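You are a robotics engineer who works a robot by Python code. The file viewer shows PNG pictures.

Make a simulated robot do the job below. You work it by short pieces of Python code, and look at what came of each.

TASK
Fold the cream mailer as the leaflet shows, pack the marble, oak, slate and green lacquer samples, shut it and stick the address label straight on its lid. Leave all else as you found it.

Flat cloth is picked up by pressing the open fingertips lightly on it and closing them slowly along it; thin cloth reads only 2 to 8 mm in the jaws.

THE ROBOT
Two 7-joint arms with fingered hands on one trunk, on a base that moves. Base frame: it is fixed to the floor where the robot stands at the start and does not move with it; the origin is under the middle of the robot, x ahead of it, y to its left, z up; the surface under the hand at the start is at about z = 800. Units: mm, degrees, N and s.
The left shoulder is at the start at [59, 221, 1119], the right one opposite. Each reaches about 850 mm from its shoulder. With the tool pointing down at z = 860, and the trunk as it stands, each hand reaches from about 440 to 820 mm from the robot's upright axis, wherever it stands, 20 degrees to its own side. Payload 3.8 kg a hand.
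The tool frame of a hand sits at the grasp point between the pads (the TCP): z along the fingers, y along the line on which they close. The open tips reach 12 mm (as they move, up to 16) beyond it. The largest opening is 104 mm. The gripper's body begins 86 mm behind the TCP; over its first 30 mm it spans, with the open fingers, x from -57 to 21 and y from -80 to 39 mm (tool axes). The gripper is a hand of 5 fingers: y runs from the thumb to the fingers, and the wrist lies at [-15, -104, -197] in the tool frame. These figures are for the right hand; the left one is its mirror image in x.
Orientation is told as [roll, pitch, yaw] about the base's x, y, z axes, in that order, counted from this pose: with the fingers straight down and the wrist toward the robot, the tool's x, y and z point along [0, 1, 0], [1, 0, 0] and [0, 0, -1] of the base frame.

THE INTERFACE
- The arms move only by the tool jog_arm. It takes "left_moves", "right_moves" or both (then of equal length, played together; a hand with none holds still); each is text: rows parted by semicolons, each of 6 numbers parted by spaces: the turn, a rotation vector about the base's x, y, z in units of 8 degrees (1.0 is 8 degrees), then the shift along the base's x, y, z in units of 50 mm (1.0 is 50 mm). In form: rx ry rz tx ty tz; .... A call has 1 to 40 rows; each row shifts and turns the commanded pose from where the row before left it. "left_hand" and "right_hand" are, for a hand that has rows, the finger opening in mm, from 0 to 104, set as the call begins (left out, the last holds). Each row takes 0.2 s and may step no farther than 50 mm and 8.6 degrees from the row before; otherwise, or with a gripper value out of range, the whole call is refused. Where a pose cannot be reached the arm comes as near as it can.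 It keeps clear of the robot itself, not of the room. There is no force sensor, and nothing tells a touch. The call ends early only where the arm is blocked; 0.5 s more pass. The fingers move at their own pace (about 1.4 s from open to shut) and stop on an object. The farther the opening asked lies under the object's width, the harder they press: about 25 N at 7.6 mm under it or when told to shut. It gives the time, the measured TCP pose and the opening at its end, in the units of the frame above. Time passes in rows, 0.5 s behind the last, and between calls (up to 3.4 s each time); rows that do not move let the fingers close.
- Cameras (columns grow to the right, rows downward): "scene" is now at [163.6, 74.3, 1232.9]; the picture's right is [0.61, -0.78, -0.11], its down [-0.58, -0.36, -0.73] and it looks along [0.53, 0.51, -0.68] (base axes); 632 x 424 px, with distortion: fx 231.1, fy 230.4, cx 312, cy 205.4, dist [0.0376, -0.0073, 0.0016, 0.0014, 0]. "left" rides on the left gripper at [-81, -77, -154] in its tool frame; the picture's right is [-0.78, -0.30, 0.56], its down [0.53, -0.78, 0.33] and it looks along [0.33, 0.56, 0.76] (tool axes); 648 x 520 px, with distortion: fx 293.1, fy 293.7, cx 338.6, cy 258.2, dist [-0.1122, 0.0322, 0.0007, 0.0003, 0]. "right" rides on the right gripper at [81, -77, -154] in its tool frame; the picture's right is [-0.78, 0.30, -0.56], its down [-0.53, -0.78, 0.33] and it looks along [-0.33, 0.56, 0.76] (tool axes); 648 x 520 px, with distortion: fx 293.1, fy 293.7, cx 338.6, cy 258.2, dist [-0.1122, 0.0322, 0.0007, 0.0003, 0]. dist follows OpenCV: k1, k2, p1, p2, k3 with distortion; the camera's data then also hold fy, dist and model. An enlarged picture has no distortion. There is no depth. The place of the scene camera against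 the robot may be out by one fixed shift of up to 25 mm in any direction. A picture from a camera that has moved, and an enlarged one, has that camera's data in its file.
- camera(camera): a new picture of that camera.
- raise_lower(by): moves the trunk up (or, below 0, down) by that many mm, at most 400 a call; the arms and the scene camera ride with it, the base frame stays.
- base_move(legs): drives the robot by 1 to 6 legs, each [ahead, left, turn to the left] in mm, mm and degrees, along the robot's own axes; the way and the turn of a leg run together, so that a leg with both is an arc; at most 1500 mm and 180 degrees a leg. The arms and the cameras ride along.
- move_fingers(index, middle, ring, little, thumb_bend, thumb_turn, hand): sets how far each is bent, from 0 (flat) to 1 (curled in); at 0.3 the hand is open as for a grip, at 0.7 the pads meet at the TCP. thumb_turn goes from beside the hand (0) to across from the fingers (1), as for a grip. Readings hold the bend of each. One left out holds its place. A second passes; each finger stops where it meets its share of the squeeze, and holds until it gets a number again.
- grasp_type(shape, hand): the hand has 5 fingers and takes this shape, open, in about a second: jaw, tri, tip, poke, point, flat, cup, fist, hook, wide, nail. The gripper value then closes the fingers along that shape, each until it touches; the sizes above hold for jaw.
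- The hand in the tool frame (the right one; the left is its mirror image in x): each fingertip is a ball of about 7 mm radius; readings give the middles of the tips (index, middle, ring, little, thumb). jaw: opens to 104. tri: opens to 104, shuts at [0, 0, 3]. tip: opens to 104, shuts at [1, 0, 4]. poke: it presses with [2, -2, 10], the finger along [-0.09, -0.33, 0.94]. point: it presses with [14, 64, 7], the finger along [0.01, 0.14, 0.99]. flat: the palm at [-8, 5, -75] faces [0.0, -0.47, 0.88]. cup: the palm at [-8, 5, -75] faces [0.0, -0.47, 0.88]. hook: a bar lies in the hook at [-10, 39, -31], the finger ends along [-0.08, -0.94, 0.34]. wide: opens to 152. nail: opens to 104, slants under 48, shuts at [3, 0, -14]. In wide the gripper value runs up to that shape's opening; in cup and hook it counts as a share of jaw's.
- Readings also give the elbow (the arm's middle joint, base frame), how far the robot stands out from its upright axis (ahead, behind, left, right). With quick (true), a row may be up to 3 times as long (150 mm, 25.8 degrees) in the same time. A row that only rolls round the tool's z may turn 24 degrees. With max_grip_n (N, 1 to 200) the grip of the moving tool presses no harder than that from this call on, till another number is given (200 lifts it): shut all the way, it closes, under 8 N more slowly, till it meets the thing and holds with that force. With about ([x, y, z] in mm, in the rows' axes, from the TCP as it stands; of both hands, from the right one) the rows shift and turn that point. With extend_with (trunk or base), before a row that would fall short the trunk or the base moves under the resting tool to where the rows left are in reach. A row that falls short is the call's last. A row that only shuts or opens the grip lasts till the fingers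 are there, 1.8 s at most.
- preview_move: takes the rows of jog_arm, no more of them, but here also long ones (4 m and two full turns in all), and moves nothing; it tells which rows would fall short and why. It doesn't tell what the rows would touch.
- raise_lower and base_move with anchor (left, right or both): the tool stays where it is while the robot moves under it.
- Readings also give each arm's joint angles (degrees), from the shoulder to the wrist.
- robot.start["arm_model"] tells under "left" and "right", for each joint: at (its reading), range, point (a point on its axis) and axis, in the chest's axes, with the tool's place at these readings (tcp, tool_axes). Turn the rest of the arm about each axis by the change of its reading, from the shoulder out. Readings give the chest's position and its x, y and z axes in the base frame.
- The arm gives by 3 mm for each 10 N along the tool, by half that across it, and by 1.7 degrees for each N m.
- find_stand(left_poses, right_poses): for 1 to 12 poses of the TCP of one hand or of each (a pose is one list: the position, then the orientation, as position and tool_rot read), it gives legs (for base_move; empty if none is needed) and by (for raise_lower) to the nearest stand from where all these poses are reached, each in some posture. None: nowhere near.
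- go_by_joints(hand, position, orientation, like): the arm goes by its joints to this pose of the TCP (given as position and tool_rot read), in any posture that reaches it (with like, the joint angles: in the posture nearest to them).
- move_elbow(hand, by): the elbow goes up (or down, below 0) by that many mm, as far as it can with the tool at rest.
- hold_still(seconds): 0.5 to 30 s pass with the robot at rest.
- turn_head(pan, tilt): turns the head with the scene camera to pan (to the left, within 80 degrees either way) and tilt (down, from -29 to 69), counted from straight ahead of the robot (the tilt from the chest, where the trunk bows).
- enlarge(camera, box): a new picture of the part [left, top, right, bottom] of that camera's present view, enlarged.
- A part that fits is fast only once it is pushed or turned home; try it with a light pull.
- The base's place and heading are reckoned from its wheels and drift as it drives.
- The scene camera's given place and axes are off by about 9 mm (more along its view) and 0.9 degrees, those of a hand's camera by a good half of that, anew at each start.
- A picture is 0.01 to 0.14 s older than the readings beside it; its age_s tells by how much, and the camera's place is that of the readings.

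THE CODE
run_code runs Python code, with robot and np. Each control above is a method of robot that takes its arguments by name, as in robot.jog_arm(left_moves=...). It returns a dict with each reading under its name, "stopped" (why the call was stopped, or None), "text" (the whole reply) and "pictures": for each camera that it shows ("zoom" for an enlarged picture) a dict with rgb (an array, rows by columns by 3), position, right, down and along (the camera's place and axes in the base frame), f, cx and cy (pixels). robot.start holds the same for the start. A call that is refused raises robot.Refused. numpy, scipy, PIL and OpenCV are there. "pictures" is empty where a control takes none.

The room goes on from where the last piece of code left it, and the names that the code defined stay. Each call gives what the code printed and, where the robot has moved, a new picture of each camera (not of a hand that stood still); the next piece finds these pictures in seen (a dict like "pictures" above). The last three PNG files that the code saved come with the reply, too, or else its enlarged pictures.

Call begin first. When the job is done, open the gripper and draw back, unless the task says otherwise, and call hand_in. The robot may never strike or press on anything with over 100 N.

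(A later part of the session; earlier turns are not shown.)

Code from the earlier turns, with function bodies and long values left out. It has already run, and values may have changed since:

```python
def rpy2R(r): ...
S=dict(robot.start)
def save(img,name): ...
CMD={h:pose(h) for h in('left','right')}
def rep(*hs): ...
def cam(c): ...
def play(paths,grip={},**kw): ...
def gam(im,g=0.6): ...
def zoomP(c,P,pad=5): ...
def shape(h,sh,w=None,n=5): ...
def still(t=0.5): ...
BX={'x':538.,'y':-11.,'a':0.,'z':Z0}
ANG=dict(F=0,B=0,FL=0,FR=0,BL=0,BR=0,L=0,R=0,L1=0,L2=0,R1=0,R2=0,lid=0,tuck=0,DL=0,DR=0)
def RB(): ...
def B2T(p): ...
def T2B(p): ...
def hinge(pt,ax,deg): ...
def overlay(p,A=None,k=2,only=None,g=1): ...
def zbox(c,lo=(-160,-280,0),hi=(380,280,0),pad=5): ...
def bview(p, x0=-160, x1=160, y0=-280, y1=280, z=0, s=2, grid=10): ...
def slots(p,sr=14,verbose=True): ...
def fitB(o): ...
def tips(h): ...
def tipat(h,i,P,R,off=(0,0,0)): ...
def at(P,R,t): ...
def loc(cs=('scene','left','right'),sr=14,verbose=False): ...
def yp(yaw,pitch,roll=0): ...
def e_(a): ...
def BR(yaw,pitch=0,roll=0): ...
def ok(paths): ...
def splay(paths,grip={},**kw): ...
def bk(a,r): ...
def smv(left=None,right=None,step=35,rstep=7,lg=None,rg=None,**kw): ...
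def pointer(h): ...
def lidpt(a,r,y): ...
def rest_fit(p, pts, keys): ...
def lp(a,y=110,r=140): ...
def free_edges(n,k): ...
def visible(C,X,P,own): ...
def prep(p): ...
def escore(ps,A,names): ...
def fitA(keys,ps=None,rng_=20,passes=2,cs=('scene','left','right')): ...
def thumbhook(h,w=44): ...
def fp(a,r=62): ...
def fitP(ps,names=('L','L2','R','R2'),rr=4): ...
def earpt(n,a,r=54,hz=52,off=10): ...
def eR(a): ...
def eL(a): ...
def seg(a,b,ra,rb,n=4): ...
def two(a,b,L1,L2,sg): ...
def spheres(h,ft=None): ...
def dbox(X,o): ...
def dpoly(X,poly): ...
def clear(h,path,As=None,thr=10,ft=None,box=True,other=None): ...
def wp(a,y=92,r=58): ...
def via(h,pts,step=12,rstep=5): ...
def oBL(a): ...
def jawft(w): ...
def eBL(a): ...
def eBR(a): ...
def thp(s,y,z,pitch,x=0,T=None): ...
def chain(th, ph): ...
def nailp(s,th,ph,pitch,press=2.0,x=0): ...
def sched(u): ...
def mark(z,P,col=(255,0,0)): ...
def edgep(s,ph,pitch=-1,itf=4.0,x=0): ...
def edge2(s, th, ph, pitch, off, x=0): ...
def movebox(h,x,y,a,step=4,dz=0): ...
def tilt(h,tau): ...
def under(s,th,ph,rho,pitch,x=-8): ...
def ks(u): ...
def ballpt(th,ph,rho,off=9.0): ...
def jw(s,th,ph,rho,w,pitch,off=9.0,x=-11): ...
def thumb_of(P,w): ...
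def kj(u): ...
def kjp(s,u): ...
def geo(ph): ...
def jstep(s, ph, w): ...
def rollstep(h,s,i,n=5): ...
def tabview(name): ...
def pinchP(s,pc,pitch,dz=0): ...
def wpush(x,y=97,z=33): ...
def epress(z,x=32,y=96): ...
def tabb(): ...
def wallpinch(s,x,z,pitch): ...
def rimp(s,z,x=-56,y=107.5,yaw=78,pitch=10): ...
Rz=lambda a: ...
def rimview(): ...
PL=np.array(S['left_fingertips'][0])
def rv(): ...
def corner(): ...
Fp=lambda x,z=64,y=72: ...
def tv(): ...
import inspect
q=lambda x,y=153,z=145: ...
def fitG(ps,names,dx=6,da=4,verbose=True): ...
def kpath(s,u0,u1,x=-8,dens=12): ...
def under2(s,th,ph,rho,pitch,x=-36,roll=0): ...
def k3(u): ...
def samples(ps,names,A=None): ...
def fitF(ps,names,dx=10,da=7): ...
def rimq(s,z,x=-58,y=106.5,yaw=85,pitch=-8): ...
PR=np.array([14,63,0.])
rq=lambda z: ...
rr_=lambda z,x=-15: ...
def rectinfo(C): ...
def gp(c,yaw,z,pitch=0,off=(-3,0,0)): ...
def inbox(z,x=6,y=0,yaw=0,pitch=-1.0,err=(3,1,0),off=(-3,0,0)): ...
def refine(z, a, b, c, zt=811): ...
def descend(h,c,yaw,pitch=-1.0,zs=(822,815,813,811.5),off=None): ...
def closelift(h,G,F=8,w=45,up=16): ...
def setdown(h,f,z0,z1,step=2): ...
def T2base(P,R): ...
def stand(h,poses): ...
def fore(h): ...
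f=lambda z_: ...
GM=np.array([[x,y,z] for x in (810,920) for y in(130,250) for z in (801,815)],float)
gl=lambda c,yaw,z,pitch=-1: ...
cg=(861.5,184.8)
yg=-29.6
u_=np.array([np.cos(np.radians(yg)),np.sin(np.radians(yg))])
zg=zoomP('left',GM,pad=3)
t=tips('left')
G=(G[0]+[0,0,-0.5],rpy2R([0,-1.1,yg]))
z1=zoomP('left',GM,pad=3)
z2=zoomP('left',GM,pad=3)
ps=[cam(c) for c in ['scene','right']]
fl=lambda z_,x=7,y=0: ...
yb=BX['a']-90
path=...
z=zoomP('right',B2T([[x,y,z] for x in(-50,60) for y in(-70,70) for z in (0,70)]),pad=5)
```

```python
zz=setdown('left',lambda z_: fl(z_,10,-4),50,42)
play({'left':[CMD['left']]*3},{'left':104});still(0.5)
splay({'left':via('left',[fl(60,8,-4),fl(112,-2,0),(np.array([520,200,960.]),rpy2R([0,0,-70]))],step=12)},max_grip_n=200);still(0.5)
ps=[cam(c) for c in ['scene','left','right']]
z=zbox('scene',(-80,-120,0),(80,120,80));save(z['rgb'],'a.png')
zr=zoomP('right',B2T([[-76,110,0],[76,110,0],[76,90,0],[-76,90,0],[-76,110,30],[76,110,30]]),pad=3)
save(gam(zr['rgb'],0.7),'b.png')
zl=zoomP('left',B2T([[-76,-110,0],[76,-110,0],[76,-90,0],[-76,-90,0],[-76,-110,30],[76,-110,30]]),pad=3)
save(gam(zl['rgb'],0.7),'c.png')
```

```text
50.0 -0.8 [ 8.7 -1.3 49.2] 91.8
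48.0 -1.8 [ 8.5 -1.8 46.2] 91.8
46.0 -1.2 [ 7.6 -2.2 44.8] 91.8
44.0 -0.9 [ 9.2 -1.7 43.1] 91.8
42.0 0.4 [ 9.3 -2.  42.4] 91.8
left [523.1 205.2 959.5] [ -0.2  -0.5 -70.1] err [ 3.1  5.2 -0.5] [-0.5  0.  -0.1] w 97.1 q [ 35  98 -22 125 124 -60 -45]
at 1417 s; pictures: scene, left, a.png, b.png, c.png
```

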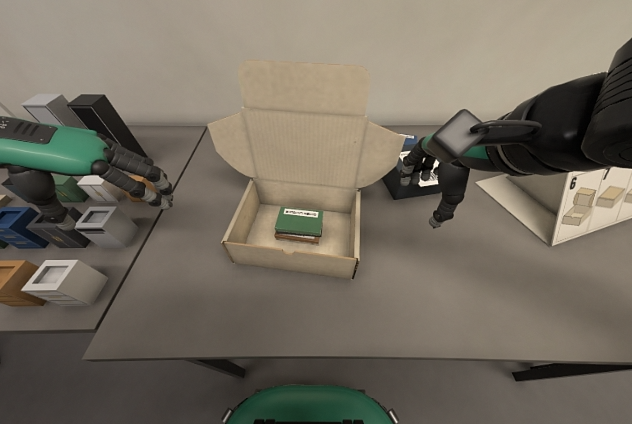

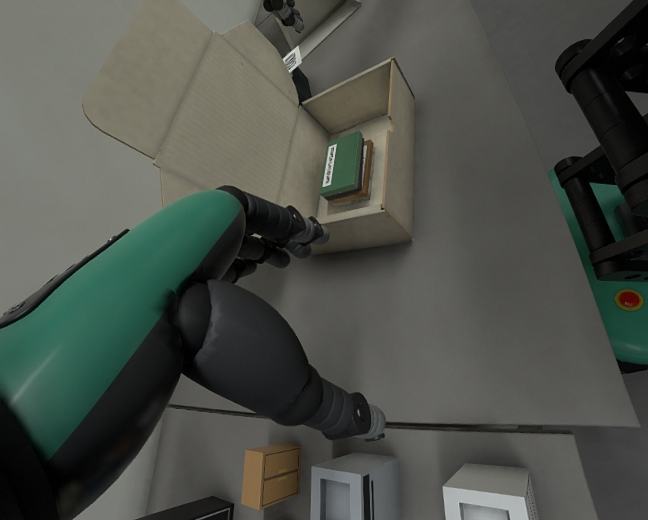

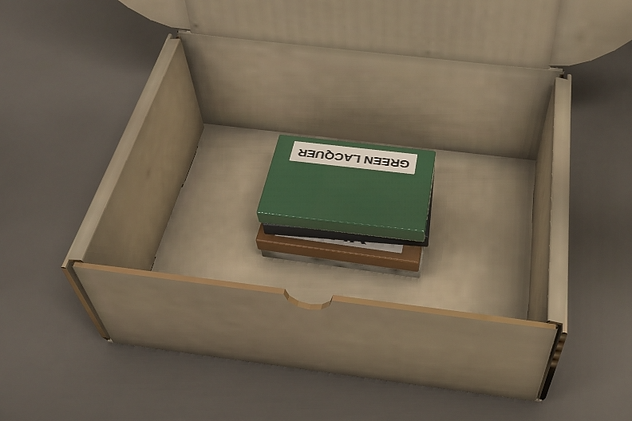

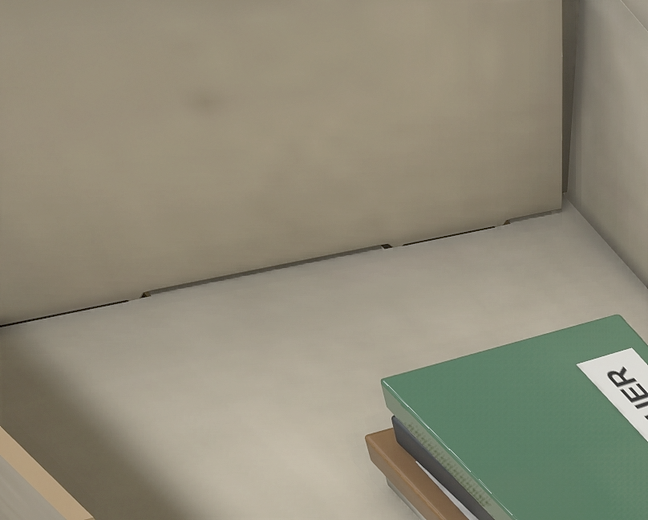

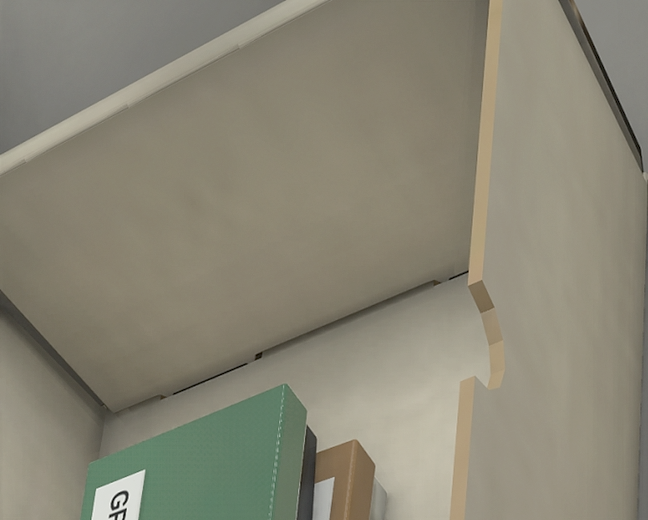

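```python
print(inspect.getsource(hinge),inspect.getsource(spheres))
def mats(A=None):
    a=dict(ANG);a.update(A or {})
    MB=hinge([76,0,0],[0,-1,0],a['B']);ML=MB@hinge([150,0,0],[0,-1,0],a['lid'])
    return dict(B=MB,lid=ML,tuck=ML@hinge([300,0,0],[0,-1,0],a['tuck']),DL=ML@hinge([0,101,0],[1,0,0],a['DL']),DR=ML@hinge([0,-101,0],[-1,0,0],a['DR']))
def onp(n,bx,by,w,A=None): return (mats(A)[n]@[bx,by,w,1])[:3]
fitF(ps,('F','R','L','R1','L1','B'),dx=4,da=2);BX['x']-=1.5
fitA(['B','lid','tuck','DL','DR'],ps,rng_=5)
for p,n in zip(ps,'abc'): save(overlay(p,g=0.8,only=['F','B','lid','tuck','DL','DR','L','R','L1','R1']),n+'.png')
print(onp('tuck',355,-30,-1.5),onp('lid',300,0,-1.5),onp('lid',150,0,-1.5))
```

```text
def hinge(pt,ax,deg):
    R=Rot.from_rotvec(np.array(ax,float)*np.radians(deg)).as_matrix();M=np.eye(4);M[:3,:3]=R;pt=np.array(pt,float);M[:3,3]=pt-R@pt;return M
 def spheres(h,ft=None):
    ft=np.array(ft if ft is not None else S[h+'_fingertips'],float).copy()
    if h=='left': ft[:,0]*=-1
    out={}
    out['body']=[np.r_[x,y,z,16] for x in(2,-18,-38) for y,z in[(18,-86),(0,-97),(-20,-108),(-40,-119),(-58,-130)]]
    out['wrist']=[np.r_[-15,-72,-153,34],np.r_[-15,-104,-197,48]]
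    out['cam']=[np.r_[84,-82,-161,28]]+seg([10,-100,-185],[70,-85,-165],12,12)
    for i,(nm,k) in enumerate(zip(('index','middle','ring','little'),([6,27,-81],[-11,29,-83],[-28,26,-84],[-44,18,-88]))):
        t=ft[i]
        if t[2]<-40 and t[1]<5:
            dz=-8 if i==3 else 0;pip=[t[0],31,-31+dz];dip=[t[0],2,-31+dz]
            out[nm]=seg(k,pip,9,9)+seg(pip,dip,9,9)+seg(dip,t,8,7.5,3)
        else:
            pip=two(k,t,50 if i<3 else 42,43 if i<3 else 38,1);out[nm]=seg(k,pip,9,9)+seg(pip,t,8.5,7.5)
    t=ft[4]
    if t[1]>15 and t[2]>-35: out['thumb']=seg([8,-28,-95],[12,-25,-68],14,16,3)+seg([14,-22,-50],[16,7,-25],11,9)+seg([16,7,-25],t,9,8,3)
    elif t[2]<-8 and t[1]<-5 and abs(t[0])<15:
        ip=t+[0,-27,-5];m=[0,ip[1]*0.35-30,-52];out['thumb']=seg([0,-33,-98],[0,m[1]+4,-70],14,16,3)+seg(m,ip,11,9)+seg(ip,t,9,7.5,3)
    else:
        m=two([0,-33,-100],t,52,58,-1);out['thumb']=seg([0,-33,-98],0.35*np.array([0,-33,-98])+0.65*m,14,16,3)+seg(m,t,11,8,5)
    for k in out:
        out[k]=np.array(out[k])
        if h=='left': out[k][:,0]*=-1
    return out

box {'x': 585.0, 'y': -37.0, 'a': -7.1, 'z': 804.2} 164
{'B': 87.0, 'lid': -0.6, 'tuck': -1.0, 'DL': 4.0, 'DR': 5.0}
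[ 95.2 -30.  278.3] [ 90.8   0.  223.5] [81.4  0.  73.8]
at 1417 s; pictures: a.png, b.png, c.png
```

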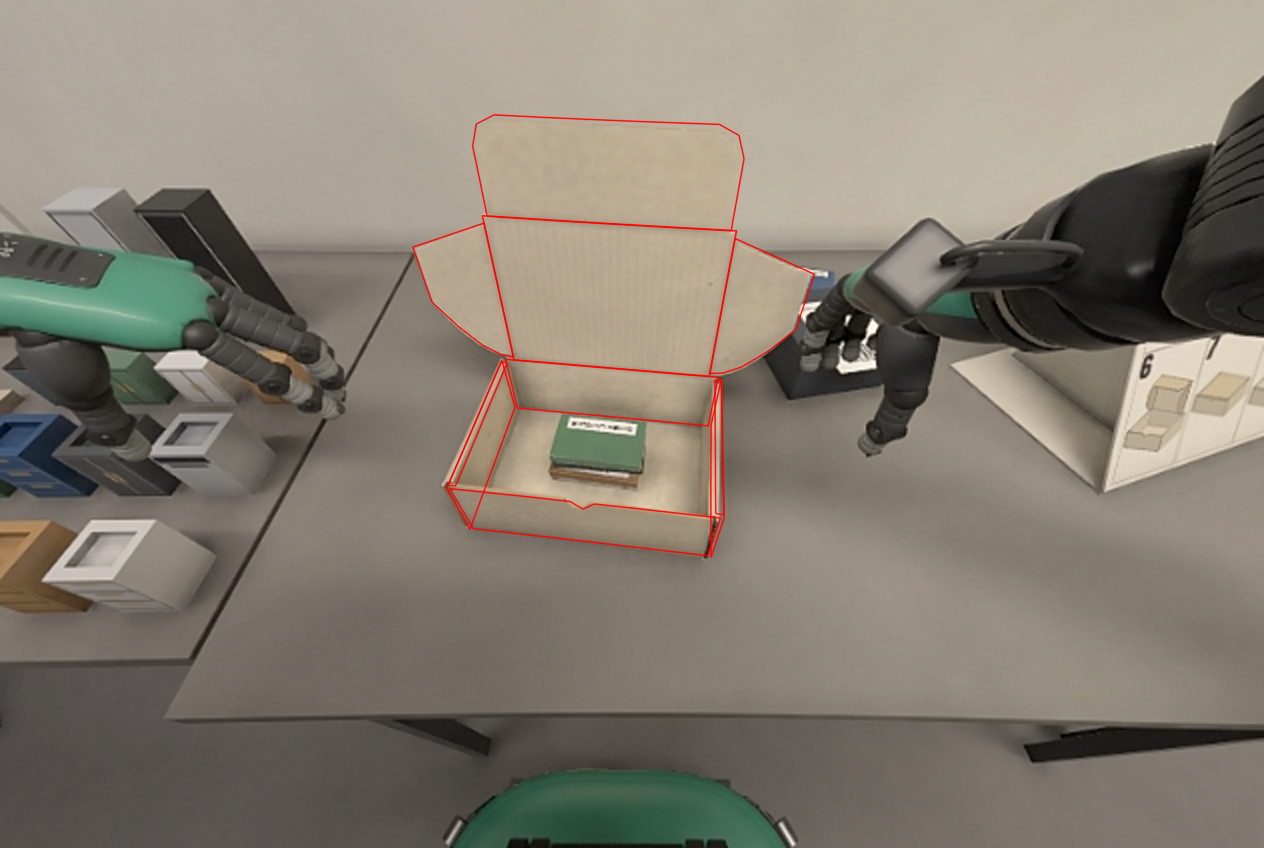

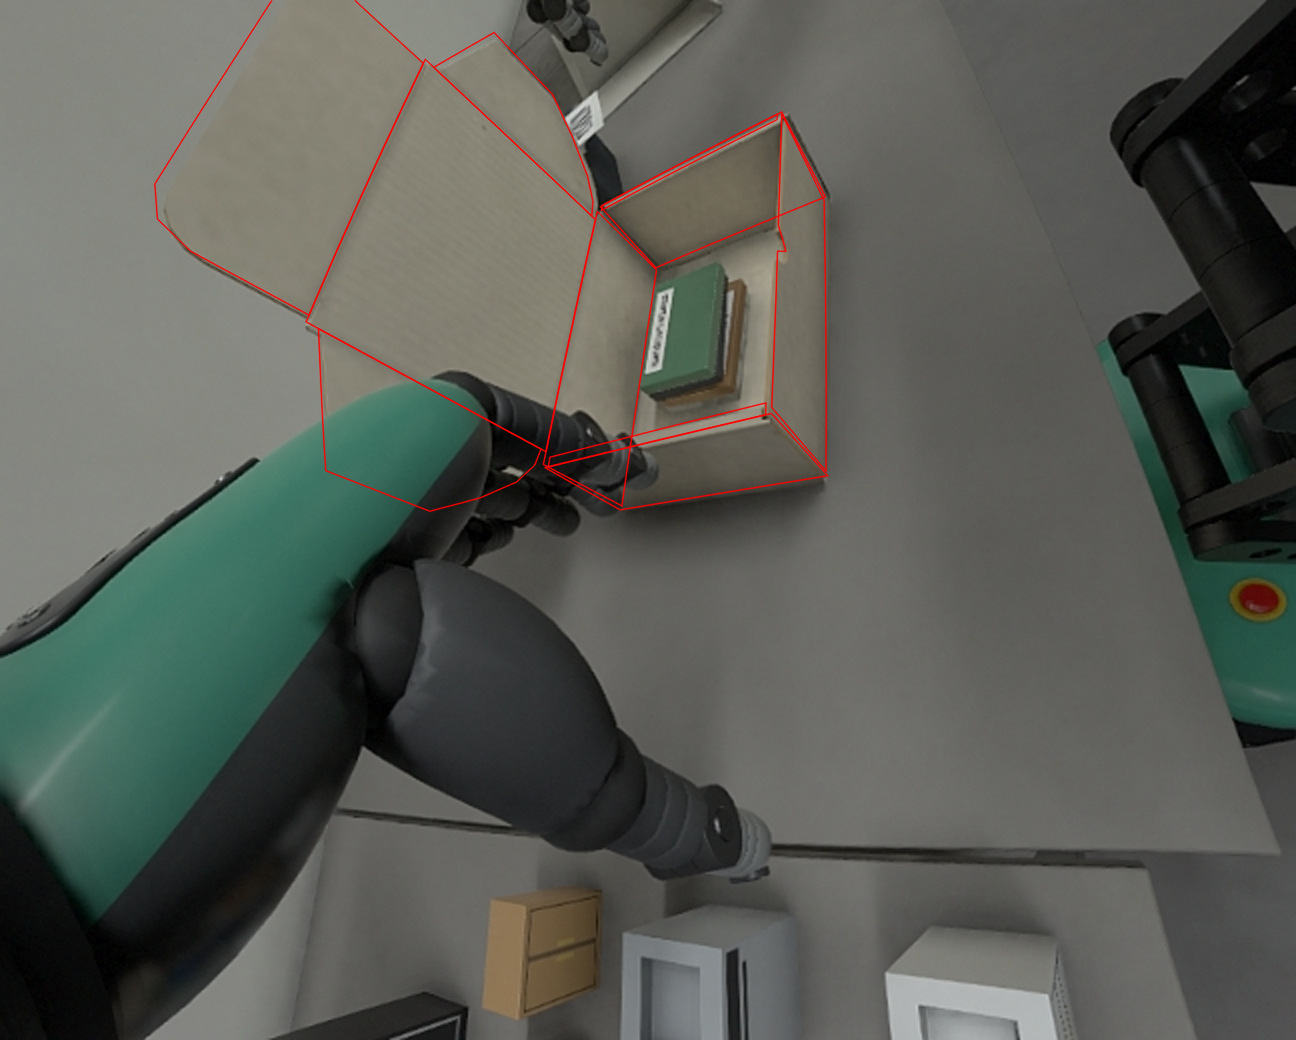

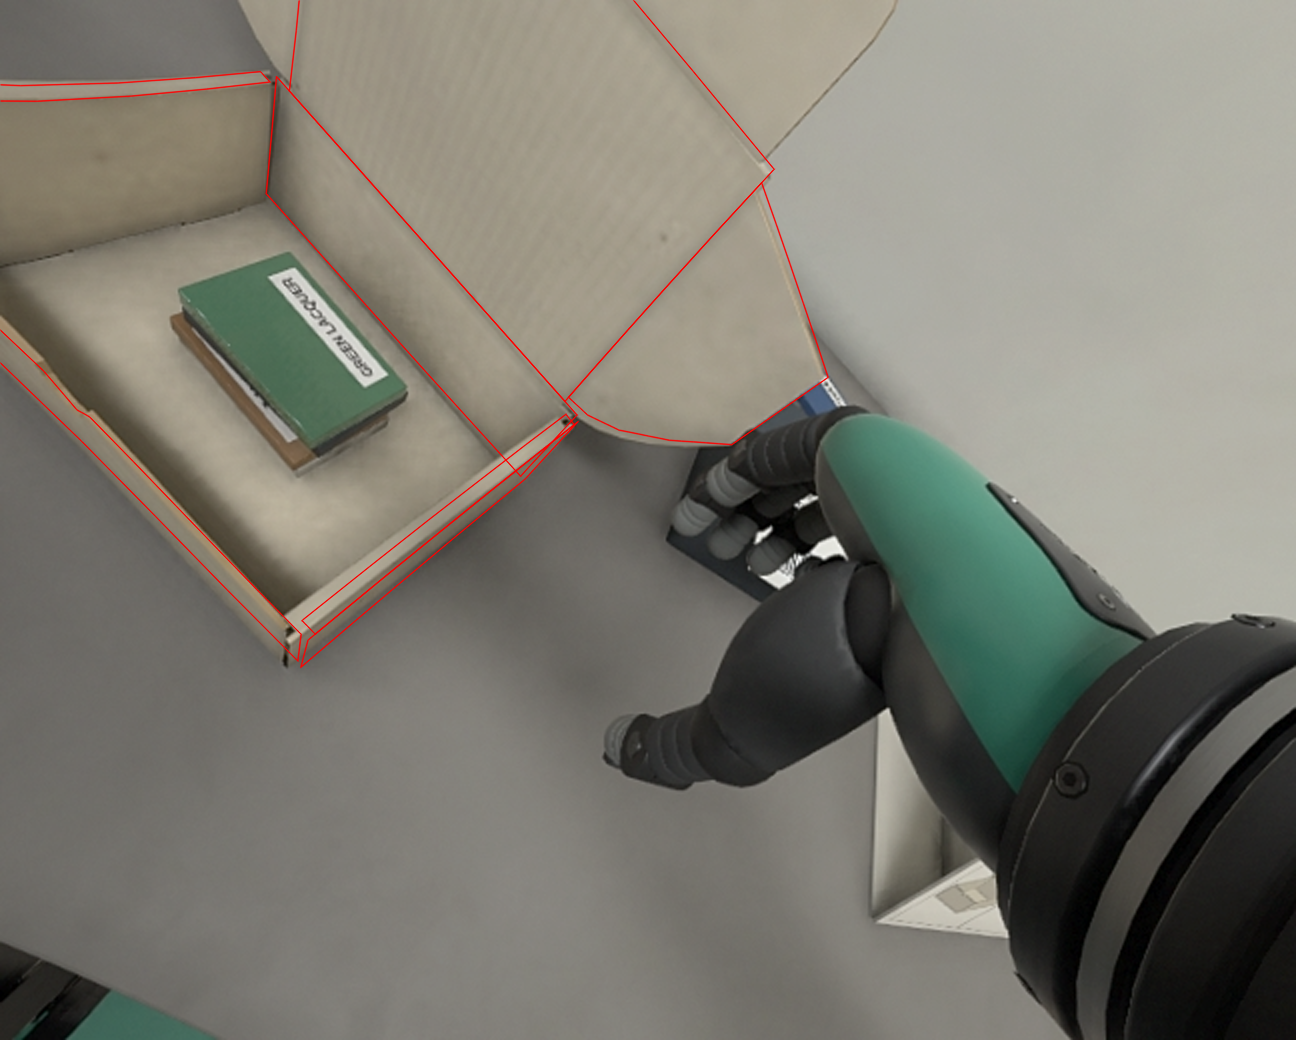

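```python
BX.update(x=584.5,y=-36.5,a=-7.7);ANG.update(tuck=0,DL=7)
def tpinch(y,bx=352,pitch=-4,A=None,dz=0): return at(B2T(onp('tuck',bx,y,-1.0,A))+[0,0,dz],BR(0,pitch),np.array([0,0,3.5]))
path=via('right',[(np.array([570,-220,1060.]),rpy2R([0,-10,0])),(np.array([600,-130,1140.]),BR(0,-8)),tpinch(-25,dz=50),tpinch(-25)],step=14)
clear('right',path,thr=14)
splay({'right':path},{'right':46},max_grip_n=200)
shape('left','point',0);still(0.6)
print(T2B(tips('right')).round(1),S['left_fingertips'])
ps=[cam(c) for c in ['scene','left','right']]
for p,n in zip(ps,'abc'): save(overlay(p,g=0.8,only=['F','B','lid','tuck','DL','DR','L','R','L1','R1']),n+'.png')
```

```text
clear right {}
right [ 676.   -71.4 1081.2] [-0.5 -3.8 -7.7] err [ 2.4  2.3 -1.9] [-0.5  0.3 -0. ] w 44.6 q [109  25 -80 100  61 -96  78]
[[126.6 -15.8 275.4]
 [126.  -32.7 274.6]
 [126.6 -50.1 278.6]
 [127.9 -65.3 292.3]
 [ 65.  -22.5 271.4]] [[-14.5, 63.1, -0.2], [8.5, -7.2, -57.1], [25.1, -9.6, -62.2], [36.9, -11.2, -67.1], [-18.5, 31.0, -26.9]]
at 1433 s; pictures: scene, right, a.png, b.png, c.png
```

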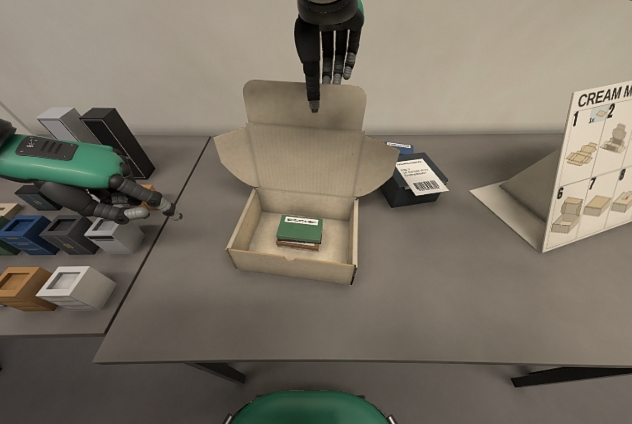

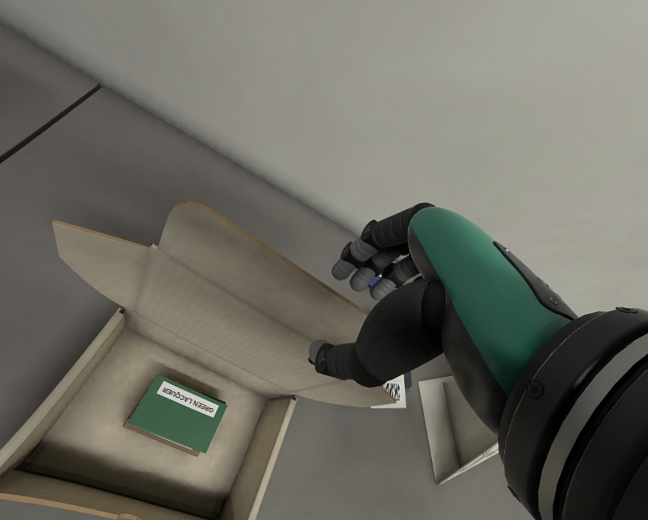

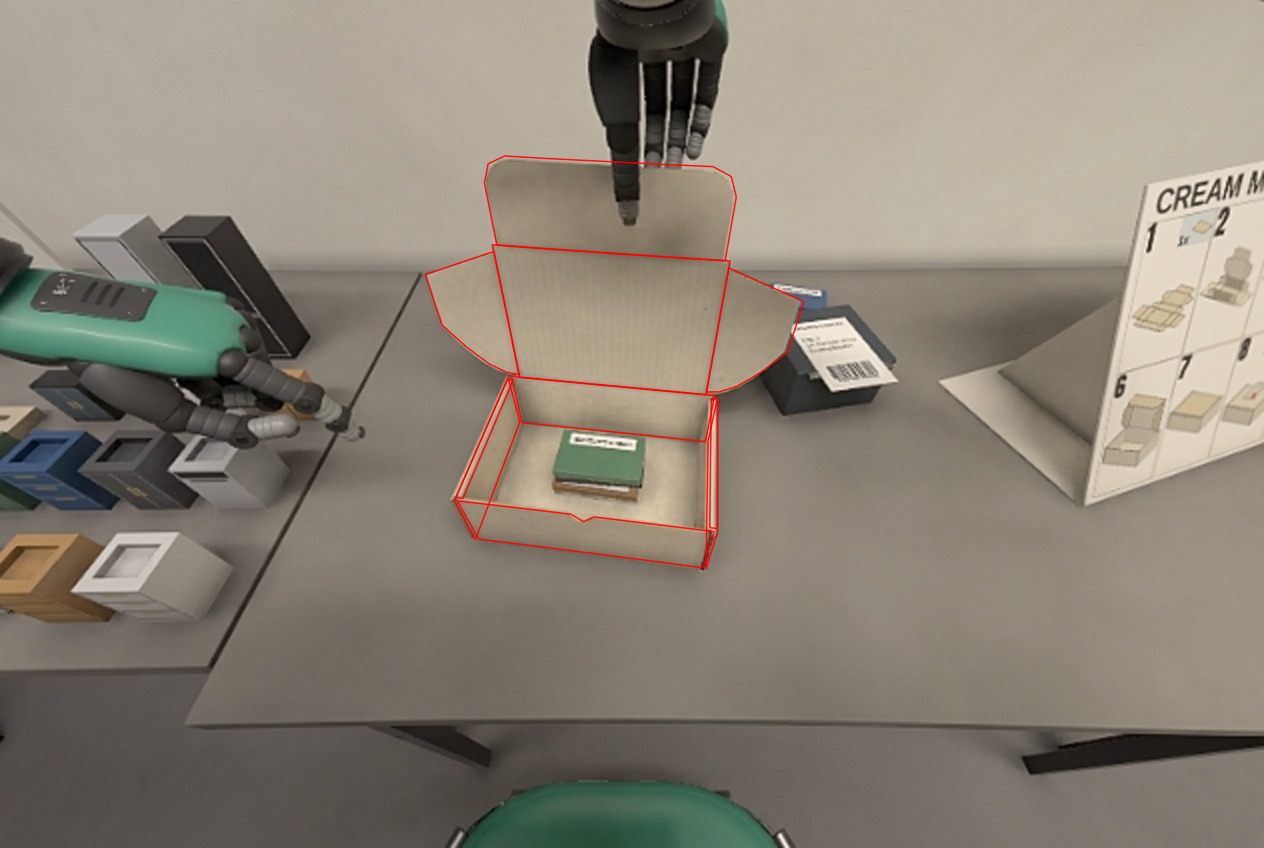

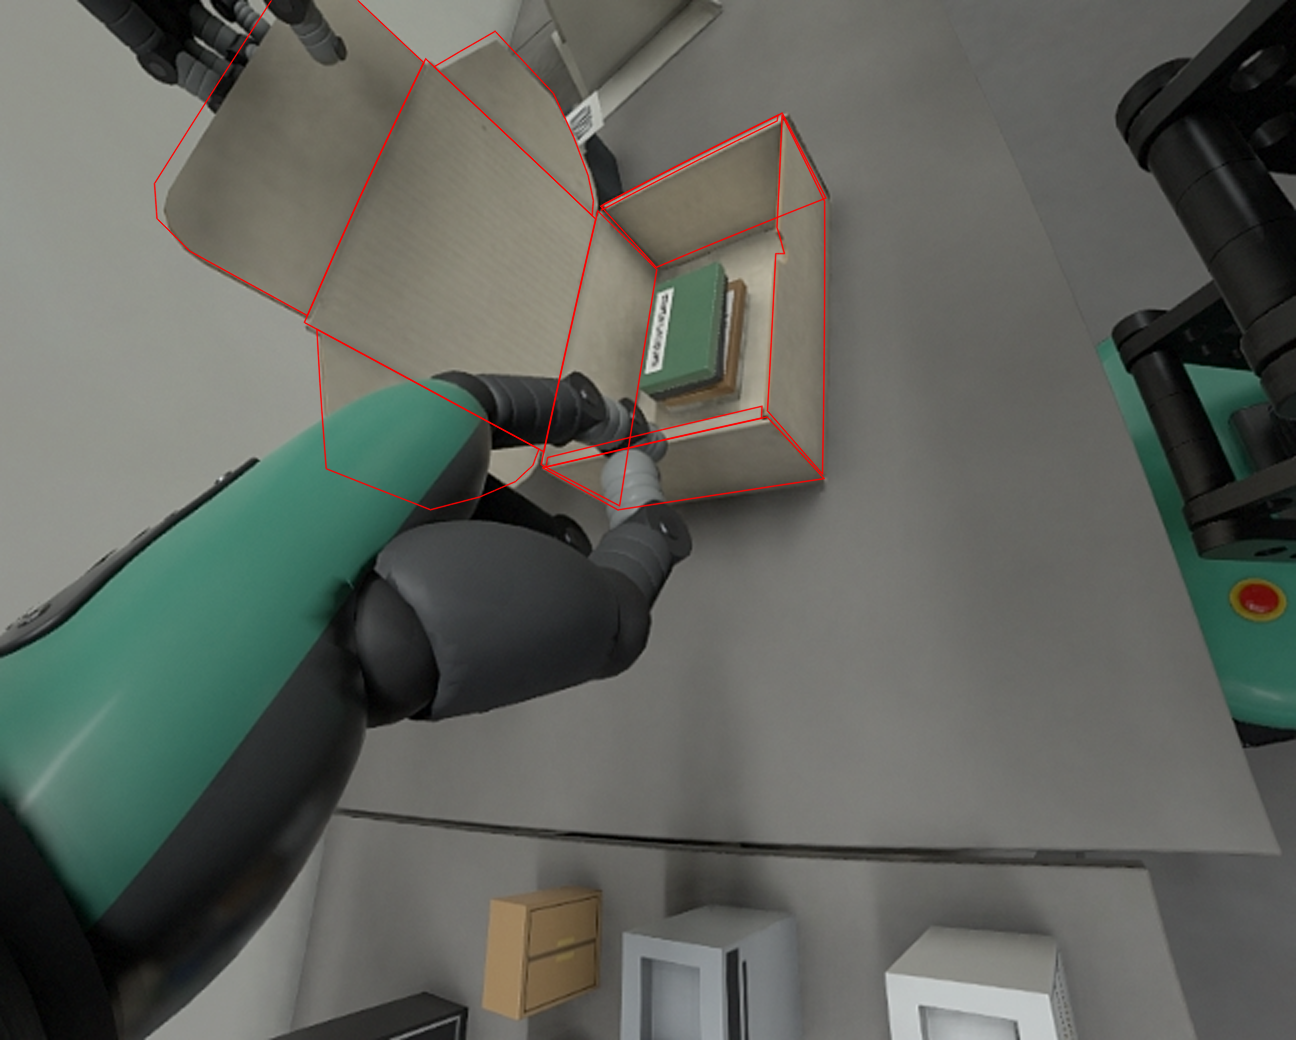

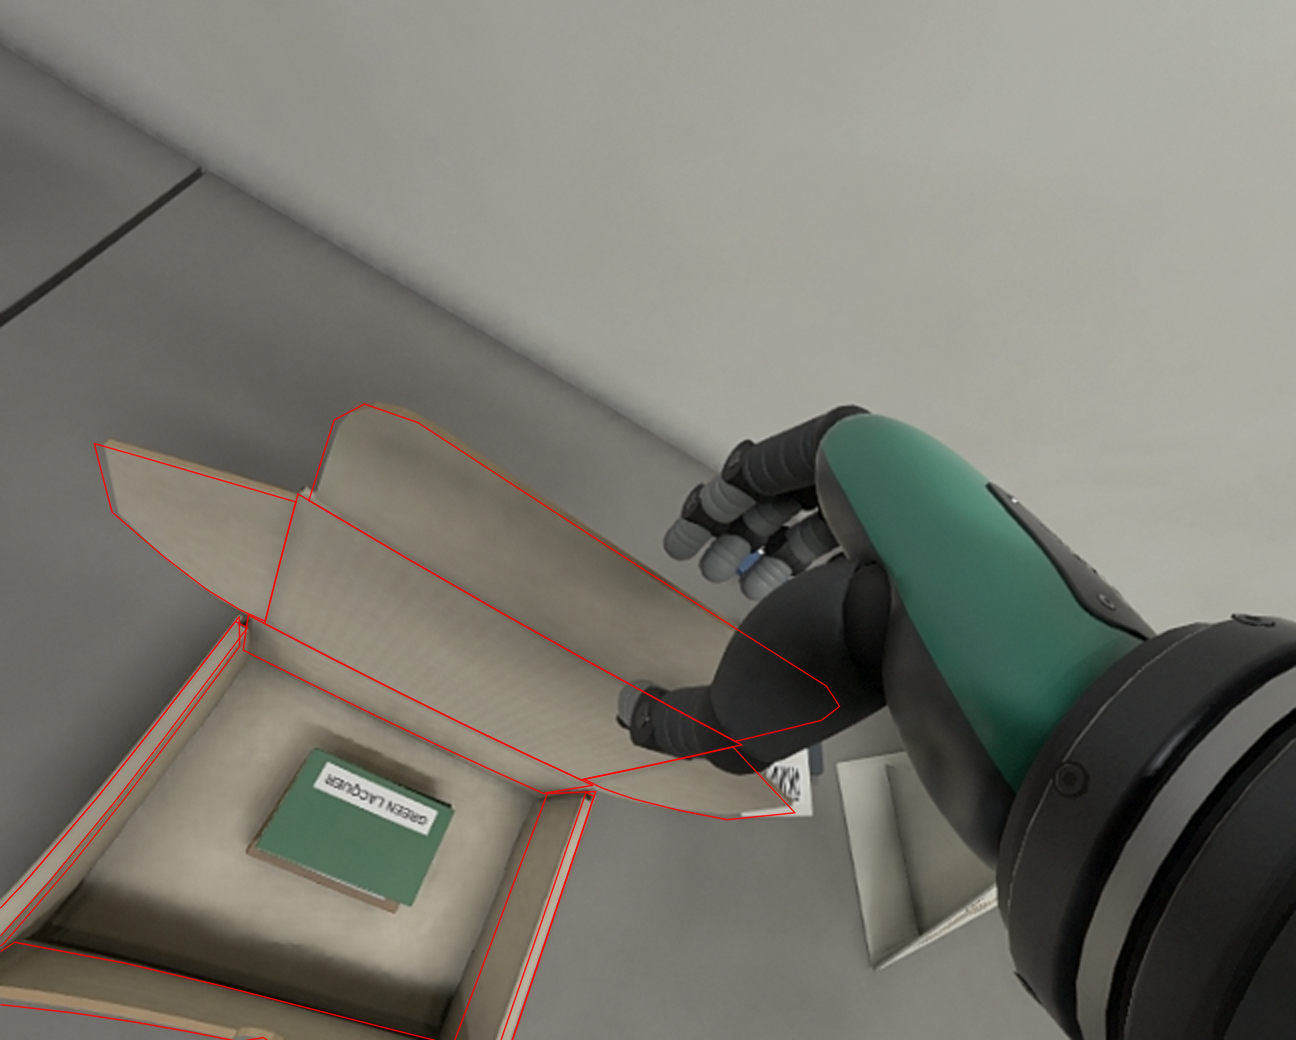

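```python
play({'right':[CMD['right']]*6},{'right':0},max_grip_n=20);rep('right')
def dpush(s,th,rho=50,bx=243,yaw=None,pitch=-22,w=-10,A=None):
    n='DL' if s>0 else 'DR';a=dict(A or {});a[n]=th
    yaw=yaw if yaw is not None else np.interp(th,[0,60,110],[106,98,86])
    return at(B2T(onp(n,bx,s*(101+rho),w,a)),BR(-s*yaw,pitch),PL if s>0 else PR)
PL=np.array([-14,63,0.])
P0=dpush(1,-8);Pa=(P0[0]+RB()@[0,55,10],P0[1])
path=via('left',[(B2T([10,275,165]),BR(-85,-15)),Pa,P0],step=12)
clear('left',path,thr=14)
ths=np.linspace(-8,112,31)[1:];sweep=[dpush(1,t) for t in ths]
clear('left',sweep,As=[dict(DL=max(t,7)) for t in ths],thr=14)
ok({'left':path+sweep})
splay({'left':path});still(0.5);fore('left')
print(T2B(tips('left'))[0].round(1),onp('DL',243,151,-10,dict(DL=-8)).round(1))
ps=[cam(c) for c in ['scene','left','right']]
for p,n in zip(ps[1:],'abc'): save(overlay(p,g=0.8,only=['F','B','lid','tuck','DL','DR','L','R','L1','R1']),n+'.png')
```

```text
right [ 676.3  -71.6 1080.9] [-0.4 -3.7 -7.3] err [ 2.6  2.2 -2.2] [-0.4  0.3  0.4] w 0.2 q [108  25 -80 100  61 -96  77]
clear left {'index/DL': (13, 25)}
clear left {'index/DL': (1, 23)}
left hand would fall short: row 10, 11 (row 10: joint 6 at its end (1 is at the shoulder); short by 18.0 mm and 3.0 degrees; another posture of the arm reaches the last pose; with extend_with the robot looks for a place from which the rows are in reach)
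left fingertips at the last pose, as now bent (base frame): [[473.0, 591.0, 974.0], [474.0, 681.0, 1000.0], [488.0, 690.0, 1004.0], [499.0, 694.0, 1008.0], [459.0, 629.0, 987.0]]
Traceback (most recent call last):
  File "code241", line 12, in <module>
    ok({'left':path+sweep})
    ~~^^^^^^^^^^^^^^^^^^^^^
  File "code45", line 6, in ok
    if 'short' in t: print(t);raise RuntimeError('preview short')
                              ^^^^^^^^^^^^^^^^^^^^^^^^^^^^^^^^^^^
RuntimeError: preview short
at 1436 s; pictures: scene, right
```

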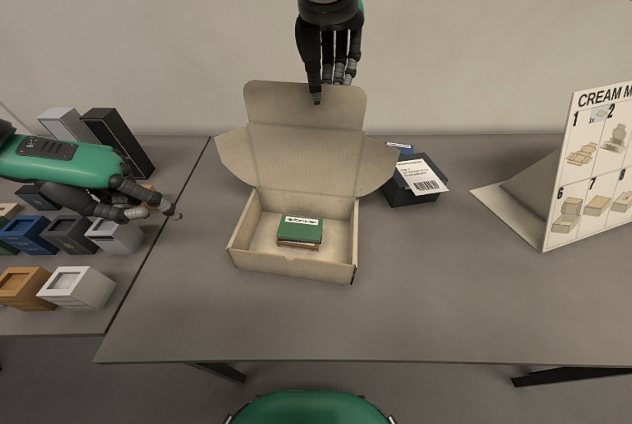

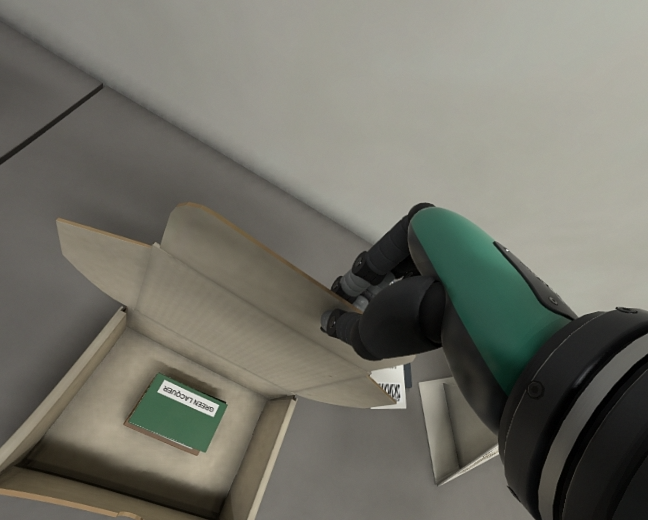

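```python
def dpush(s,th,rho=50,bx=243,yaw=None,pitch=-28,w=-10,A=None):
    n='DL' if s>0 else 'DR';a=dict(A or {});a[n]=th
    yaw=yaw if yaw is not None else np.interp(th,[0,60,110],[92,90,82])
    return at(B2T(onp(n,bx,s*(101+rho),w,a)),BR(-s*yaw,pitch),PL if s>0 else PR)
P0=dpush(1,-6);Pa=(P0[0]+RB()@[0,50,10],P0[1])
path=via('left',[(B2T([10,270,165]),BR(-80,-20)),Pa,P0],step=12)
clear('left',path,thr=14)
ths=np.linspace(-6,112,31)[1:];sweep=[dpush(1,t) for t in ths]
clear('left',sweep,As=[dict(DL=max(t,7)) for t in ths],thr=14)
ok({'left':path+sweep})
splay({'left':path});still(0.5);fore('left')
print(T2B(tips('left'))[0].round(1),onp('DL',243,151,-10,dict(DL=-6)).round(1))
ps=[cam(c) for c in ['scene','left','right']]
for p,n in zip(ps[1:],'abc'): save(overlay(p,g=0.8,only=['F','B','lid','tuck','DL','DR','L','R','L1','R1']),n+'.png')
```

```text
clear left {'index/DL': (11, 24)}
clear left {'index/DL': (0, 3)}
left hand would fall short: row 11 (row 11: the arm is stretched; short by 17.0 mm and 1.0 degrees; another posture of the arm reaches the last pose; with extend_with the robot looks for a place from which the rows are in reach)
left fingertips at the last pose, as now bent (base frame): [[473.0, 591.0, 974.0], [467.0, 683.0, 991.0], [481.0, 693.0, 994.0], [491.0, 699.0, 998.0], [457.0, 629.0, 982.0]]
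Traceback (most recent call last):
  File "code242", line 10, in <module>
    ok({'left':path+sweep})
    ~~^^^^^^^^^^^^^^^^^^^^^
  File "code45", line 6, in ok
    if 'short' in t: print(t);raise RuntimeError('preview short')
                              ^^^^^^^^^^^^^^^^^^^^^^^^^^^^^^^^^^^
RuntimeError: preview short
at 1436 s; pictures: scene
```

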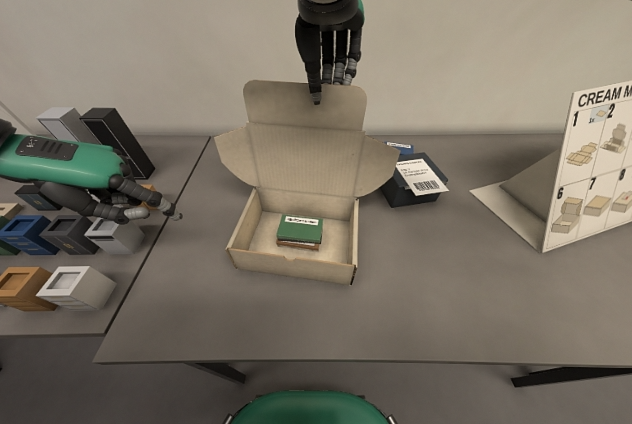

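```python
tp=lambda x,y,z,yaw,pitch,s=1: at(B2T([x,s*y,z]),BR(-s*yaw,pitch),PL if s>0 else PR)
path=via('left',[tp(20,200,175,70,-22),tp(80,190,172,75,-25),tp(106,182,170,82,-27),P0],step=10)
clear('left',path,thr=14)
ok({'left':path+sweep})
splay({'left':path});still(0.5);fore('left')
print(T2B(tips('left'))[0].round(1),onp('DL',243,151,-10,dict(DL=-6)).round(1))
ps=[cam(c) for c in ['scene','left','right']]
SH=['F','B','lid','tuck','DL','DR','L','R','L1','R1']
for p,n in zip(ps[1:],'abc'): save(overlay(p,g=0.8,only=SH),n+'.png')
```

```text
clear left {'index/DL': (11, 26)}
left [732.1 155.9 939.8] [ -0.5 -28.2 -99.7] err [ 4.5  5.1 -0.6] [-0.1  0.5 -0.2] w 96.0 q [  80   26  -40   29  111 -106  -93]
elbow [ 456.  281. 1064.] wrist [ 779.  335. 1064.] {'lid': 265, 'tuck': 267, 'DL': 208, 'DR': 458}
[104.2 155.6 165.5] [100.9 149.7 165.8]
at 1443 s; pictures: scene, left, a.png, b.png
```

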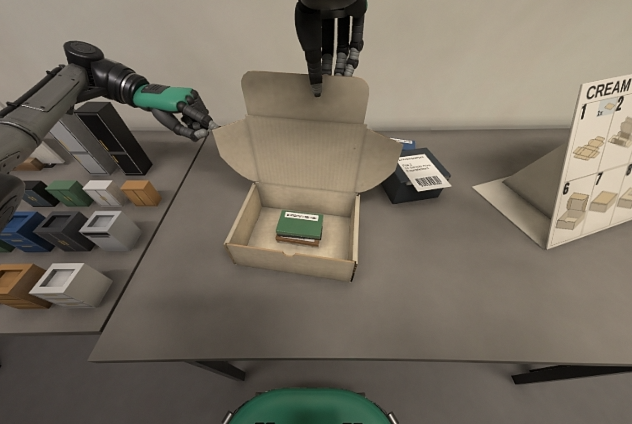

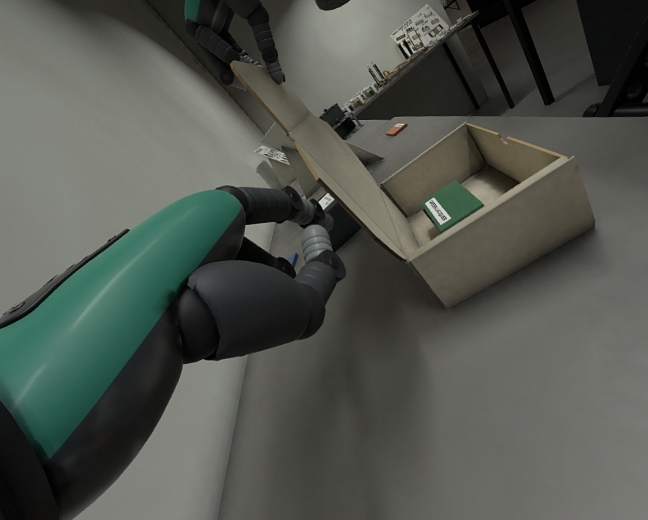

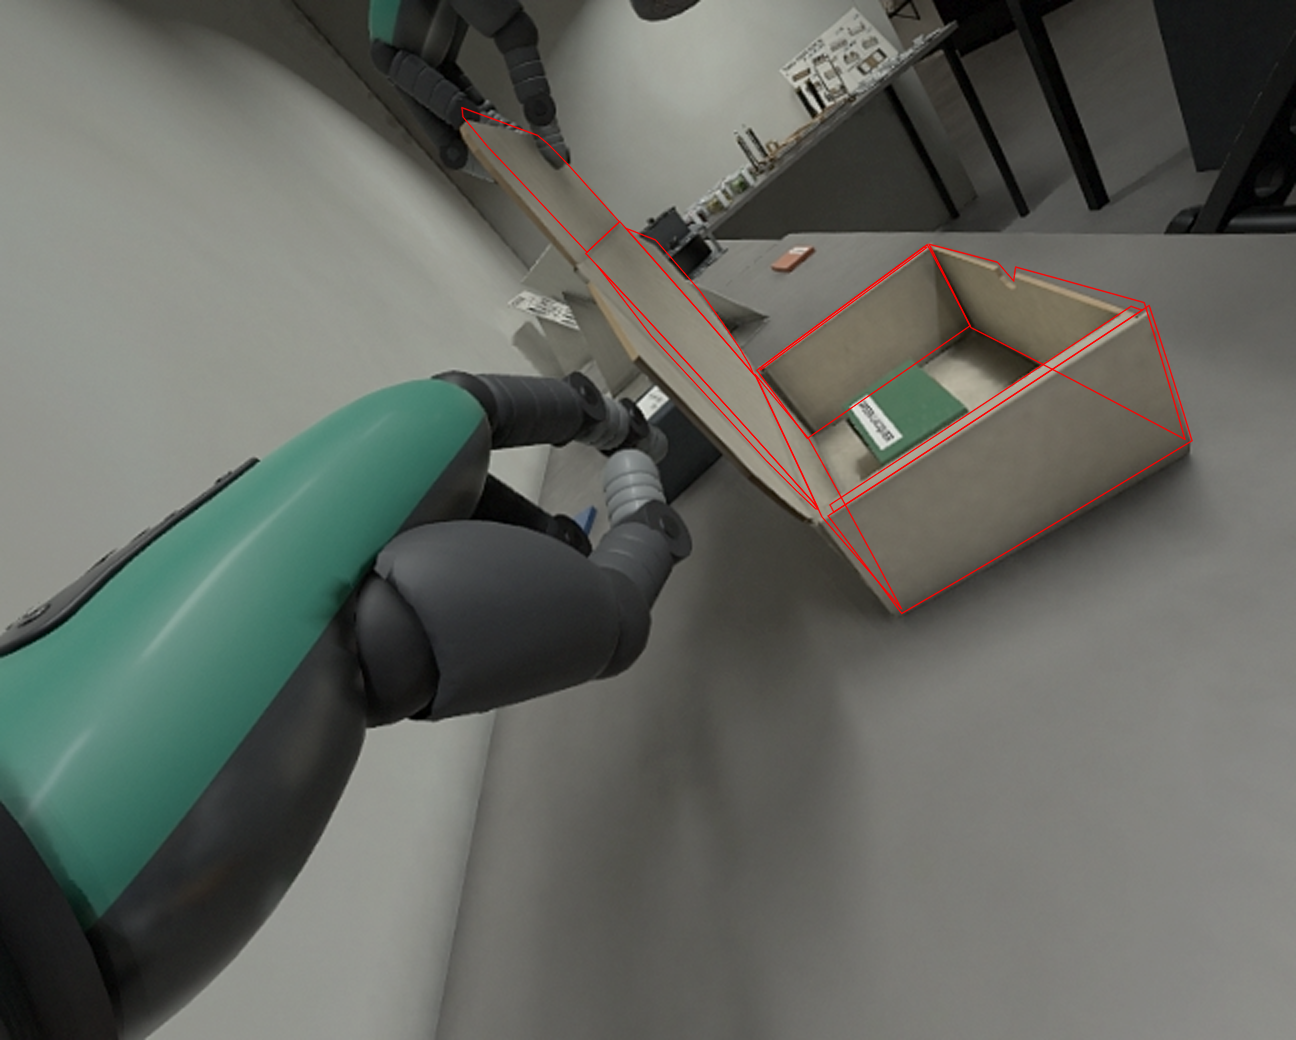

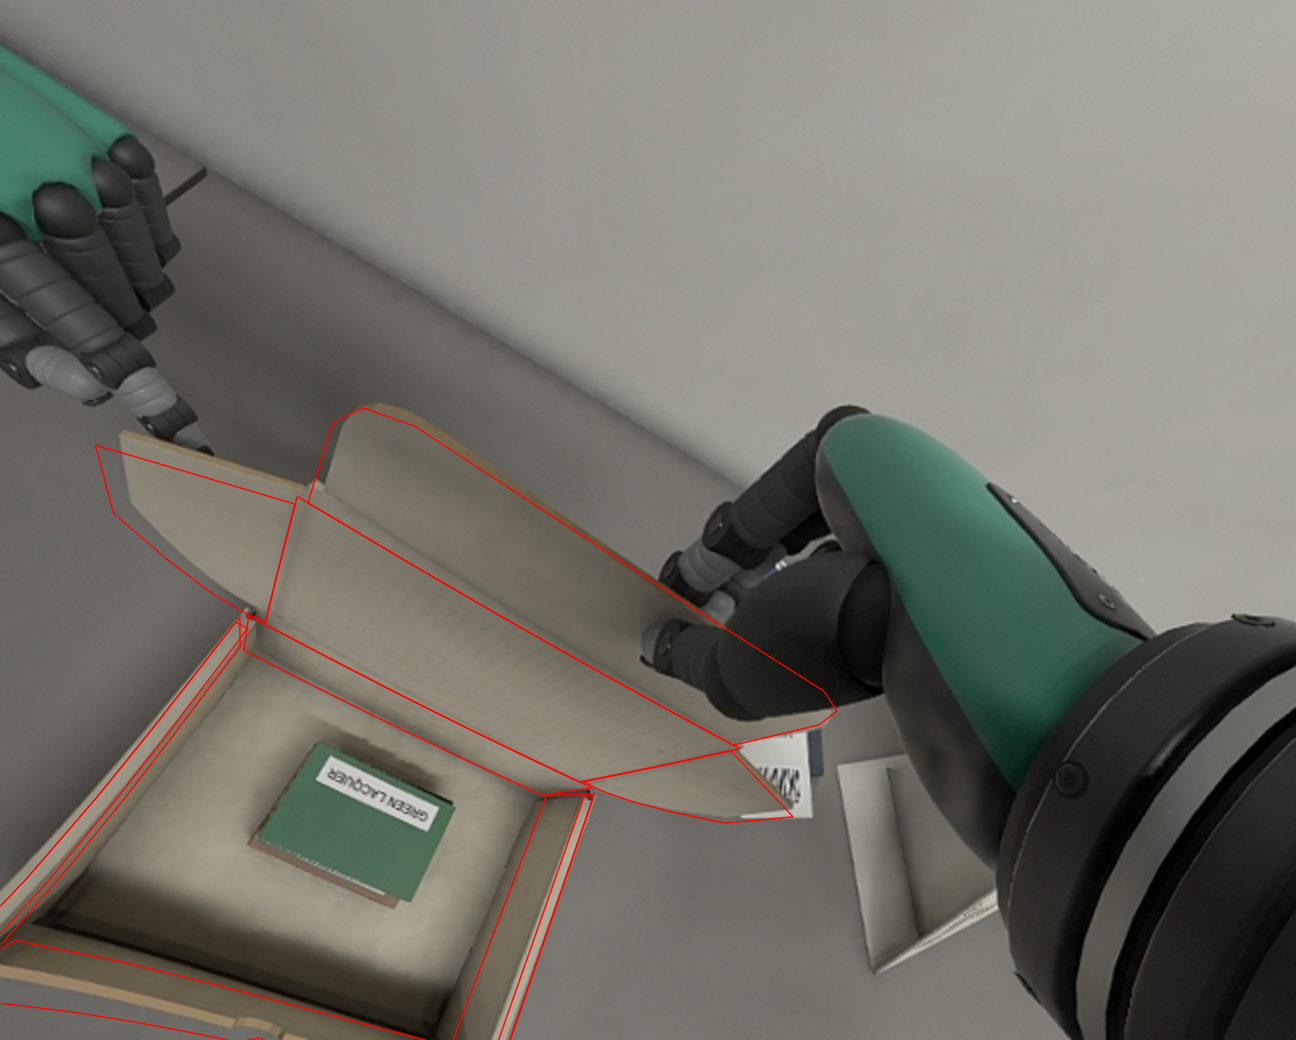

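```python
fitF(ps,('F','R','L','R1','L1','B','lid','DL'),dx=6,da=3)
fitA(['lid','DL'],ps,rng_=4)
EL=np.array([3.5,4,-0.5])
sh=lambda P,e: (P[0]-e,P[1])
sweep=[sh(dpush(1,t),EL) for t in np.linspace(-4,70,19)]
splay({'left':sweep});still(0.5);rep('right')
ANG.update(DL=68)
ps=[cam(c) for c in ['scene','left','right']]
fitF(ps,('F','R','L','R1','L1','B'),dx=6,da=4)
fitA(['lid','tuck','DL'],ps,rng_=10)
for p,n in zip(ps,'abc'): save(overlay(p,g=0.8,only=SH),n+'.png')
```

```text
box {'x': 588.0, 'y': -37.0, 'a': -8.7, 'z': 804.2} 230
{'lid': -0.6, 'DL': 7.0}
left [671.7 137.  944.6] [ -0.7 -28.1 -96.7] err [5.4 4.9 0. ] [-0.   0.6  0.1] w 0.0 q [ 61  42 -35  70 119 -93 -76]
right [ 676.8  -72.2 1079.7] [-0.4 -3.7 -7.4] err [ 3.2  1.6 -3.4] [-0.4  0.3  0.3] w 0.2 q [110  25 -79 100  62 -97  77]
box {'x': 588.0, 'y': -38.5, 'a': -9.4, 'z': 804.2} 148
{'lid': -0.6, 'tuck': 1.0, 'DL': 68.0}
at 1447 s; pictures: scene, left, a.png, b.png, c.png
```

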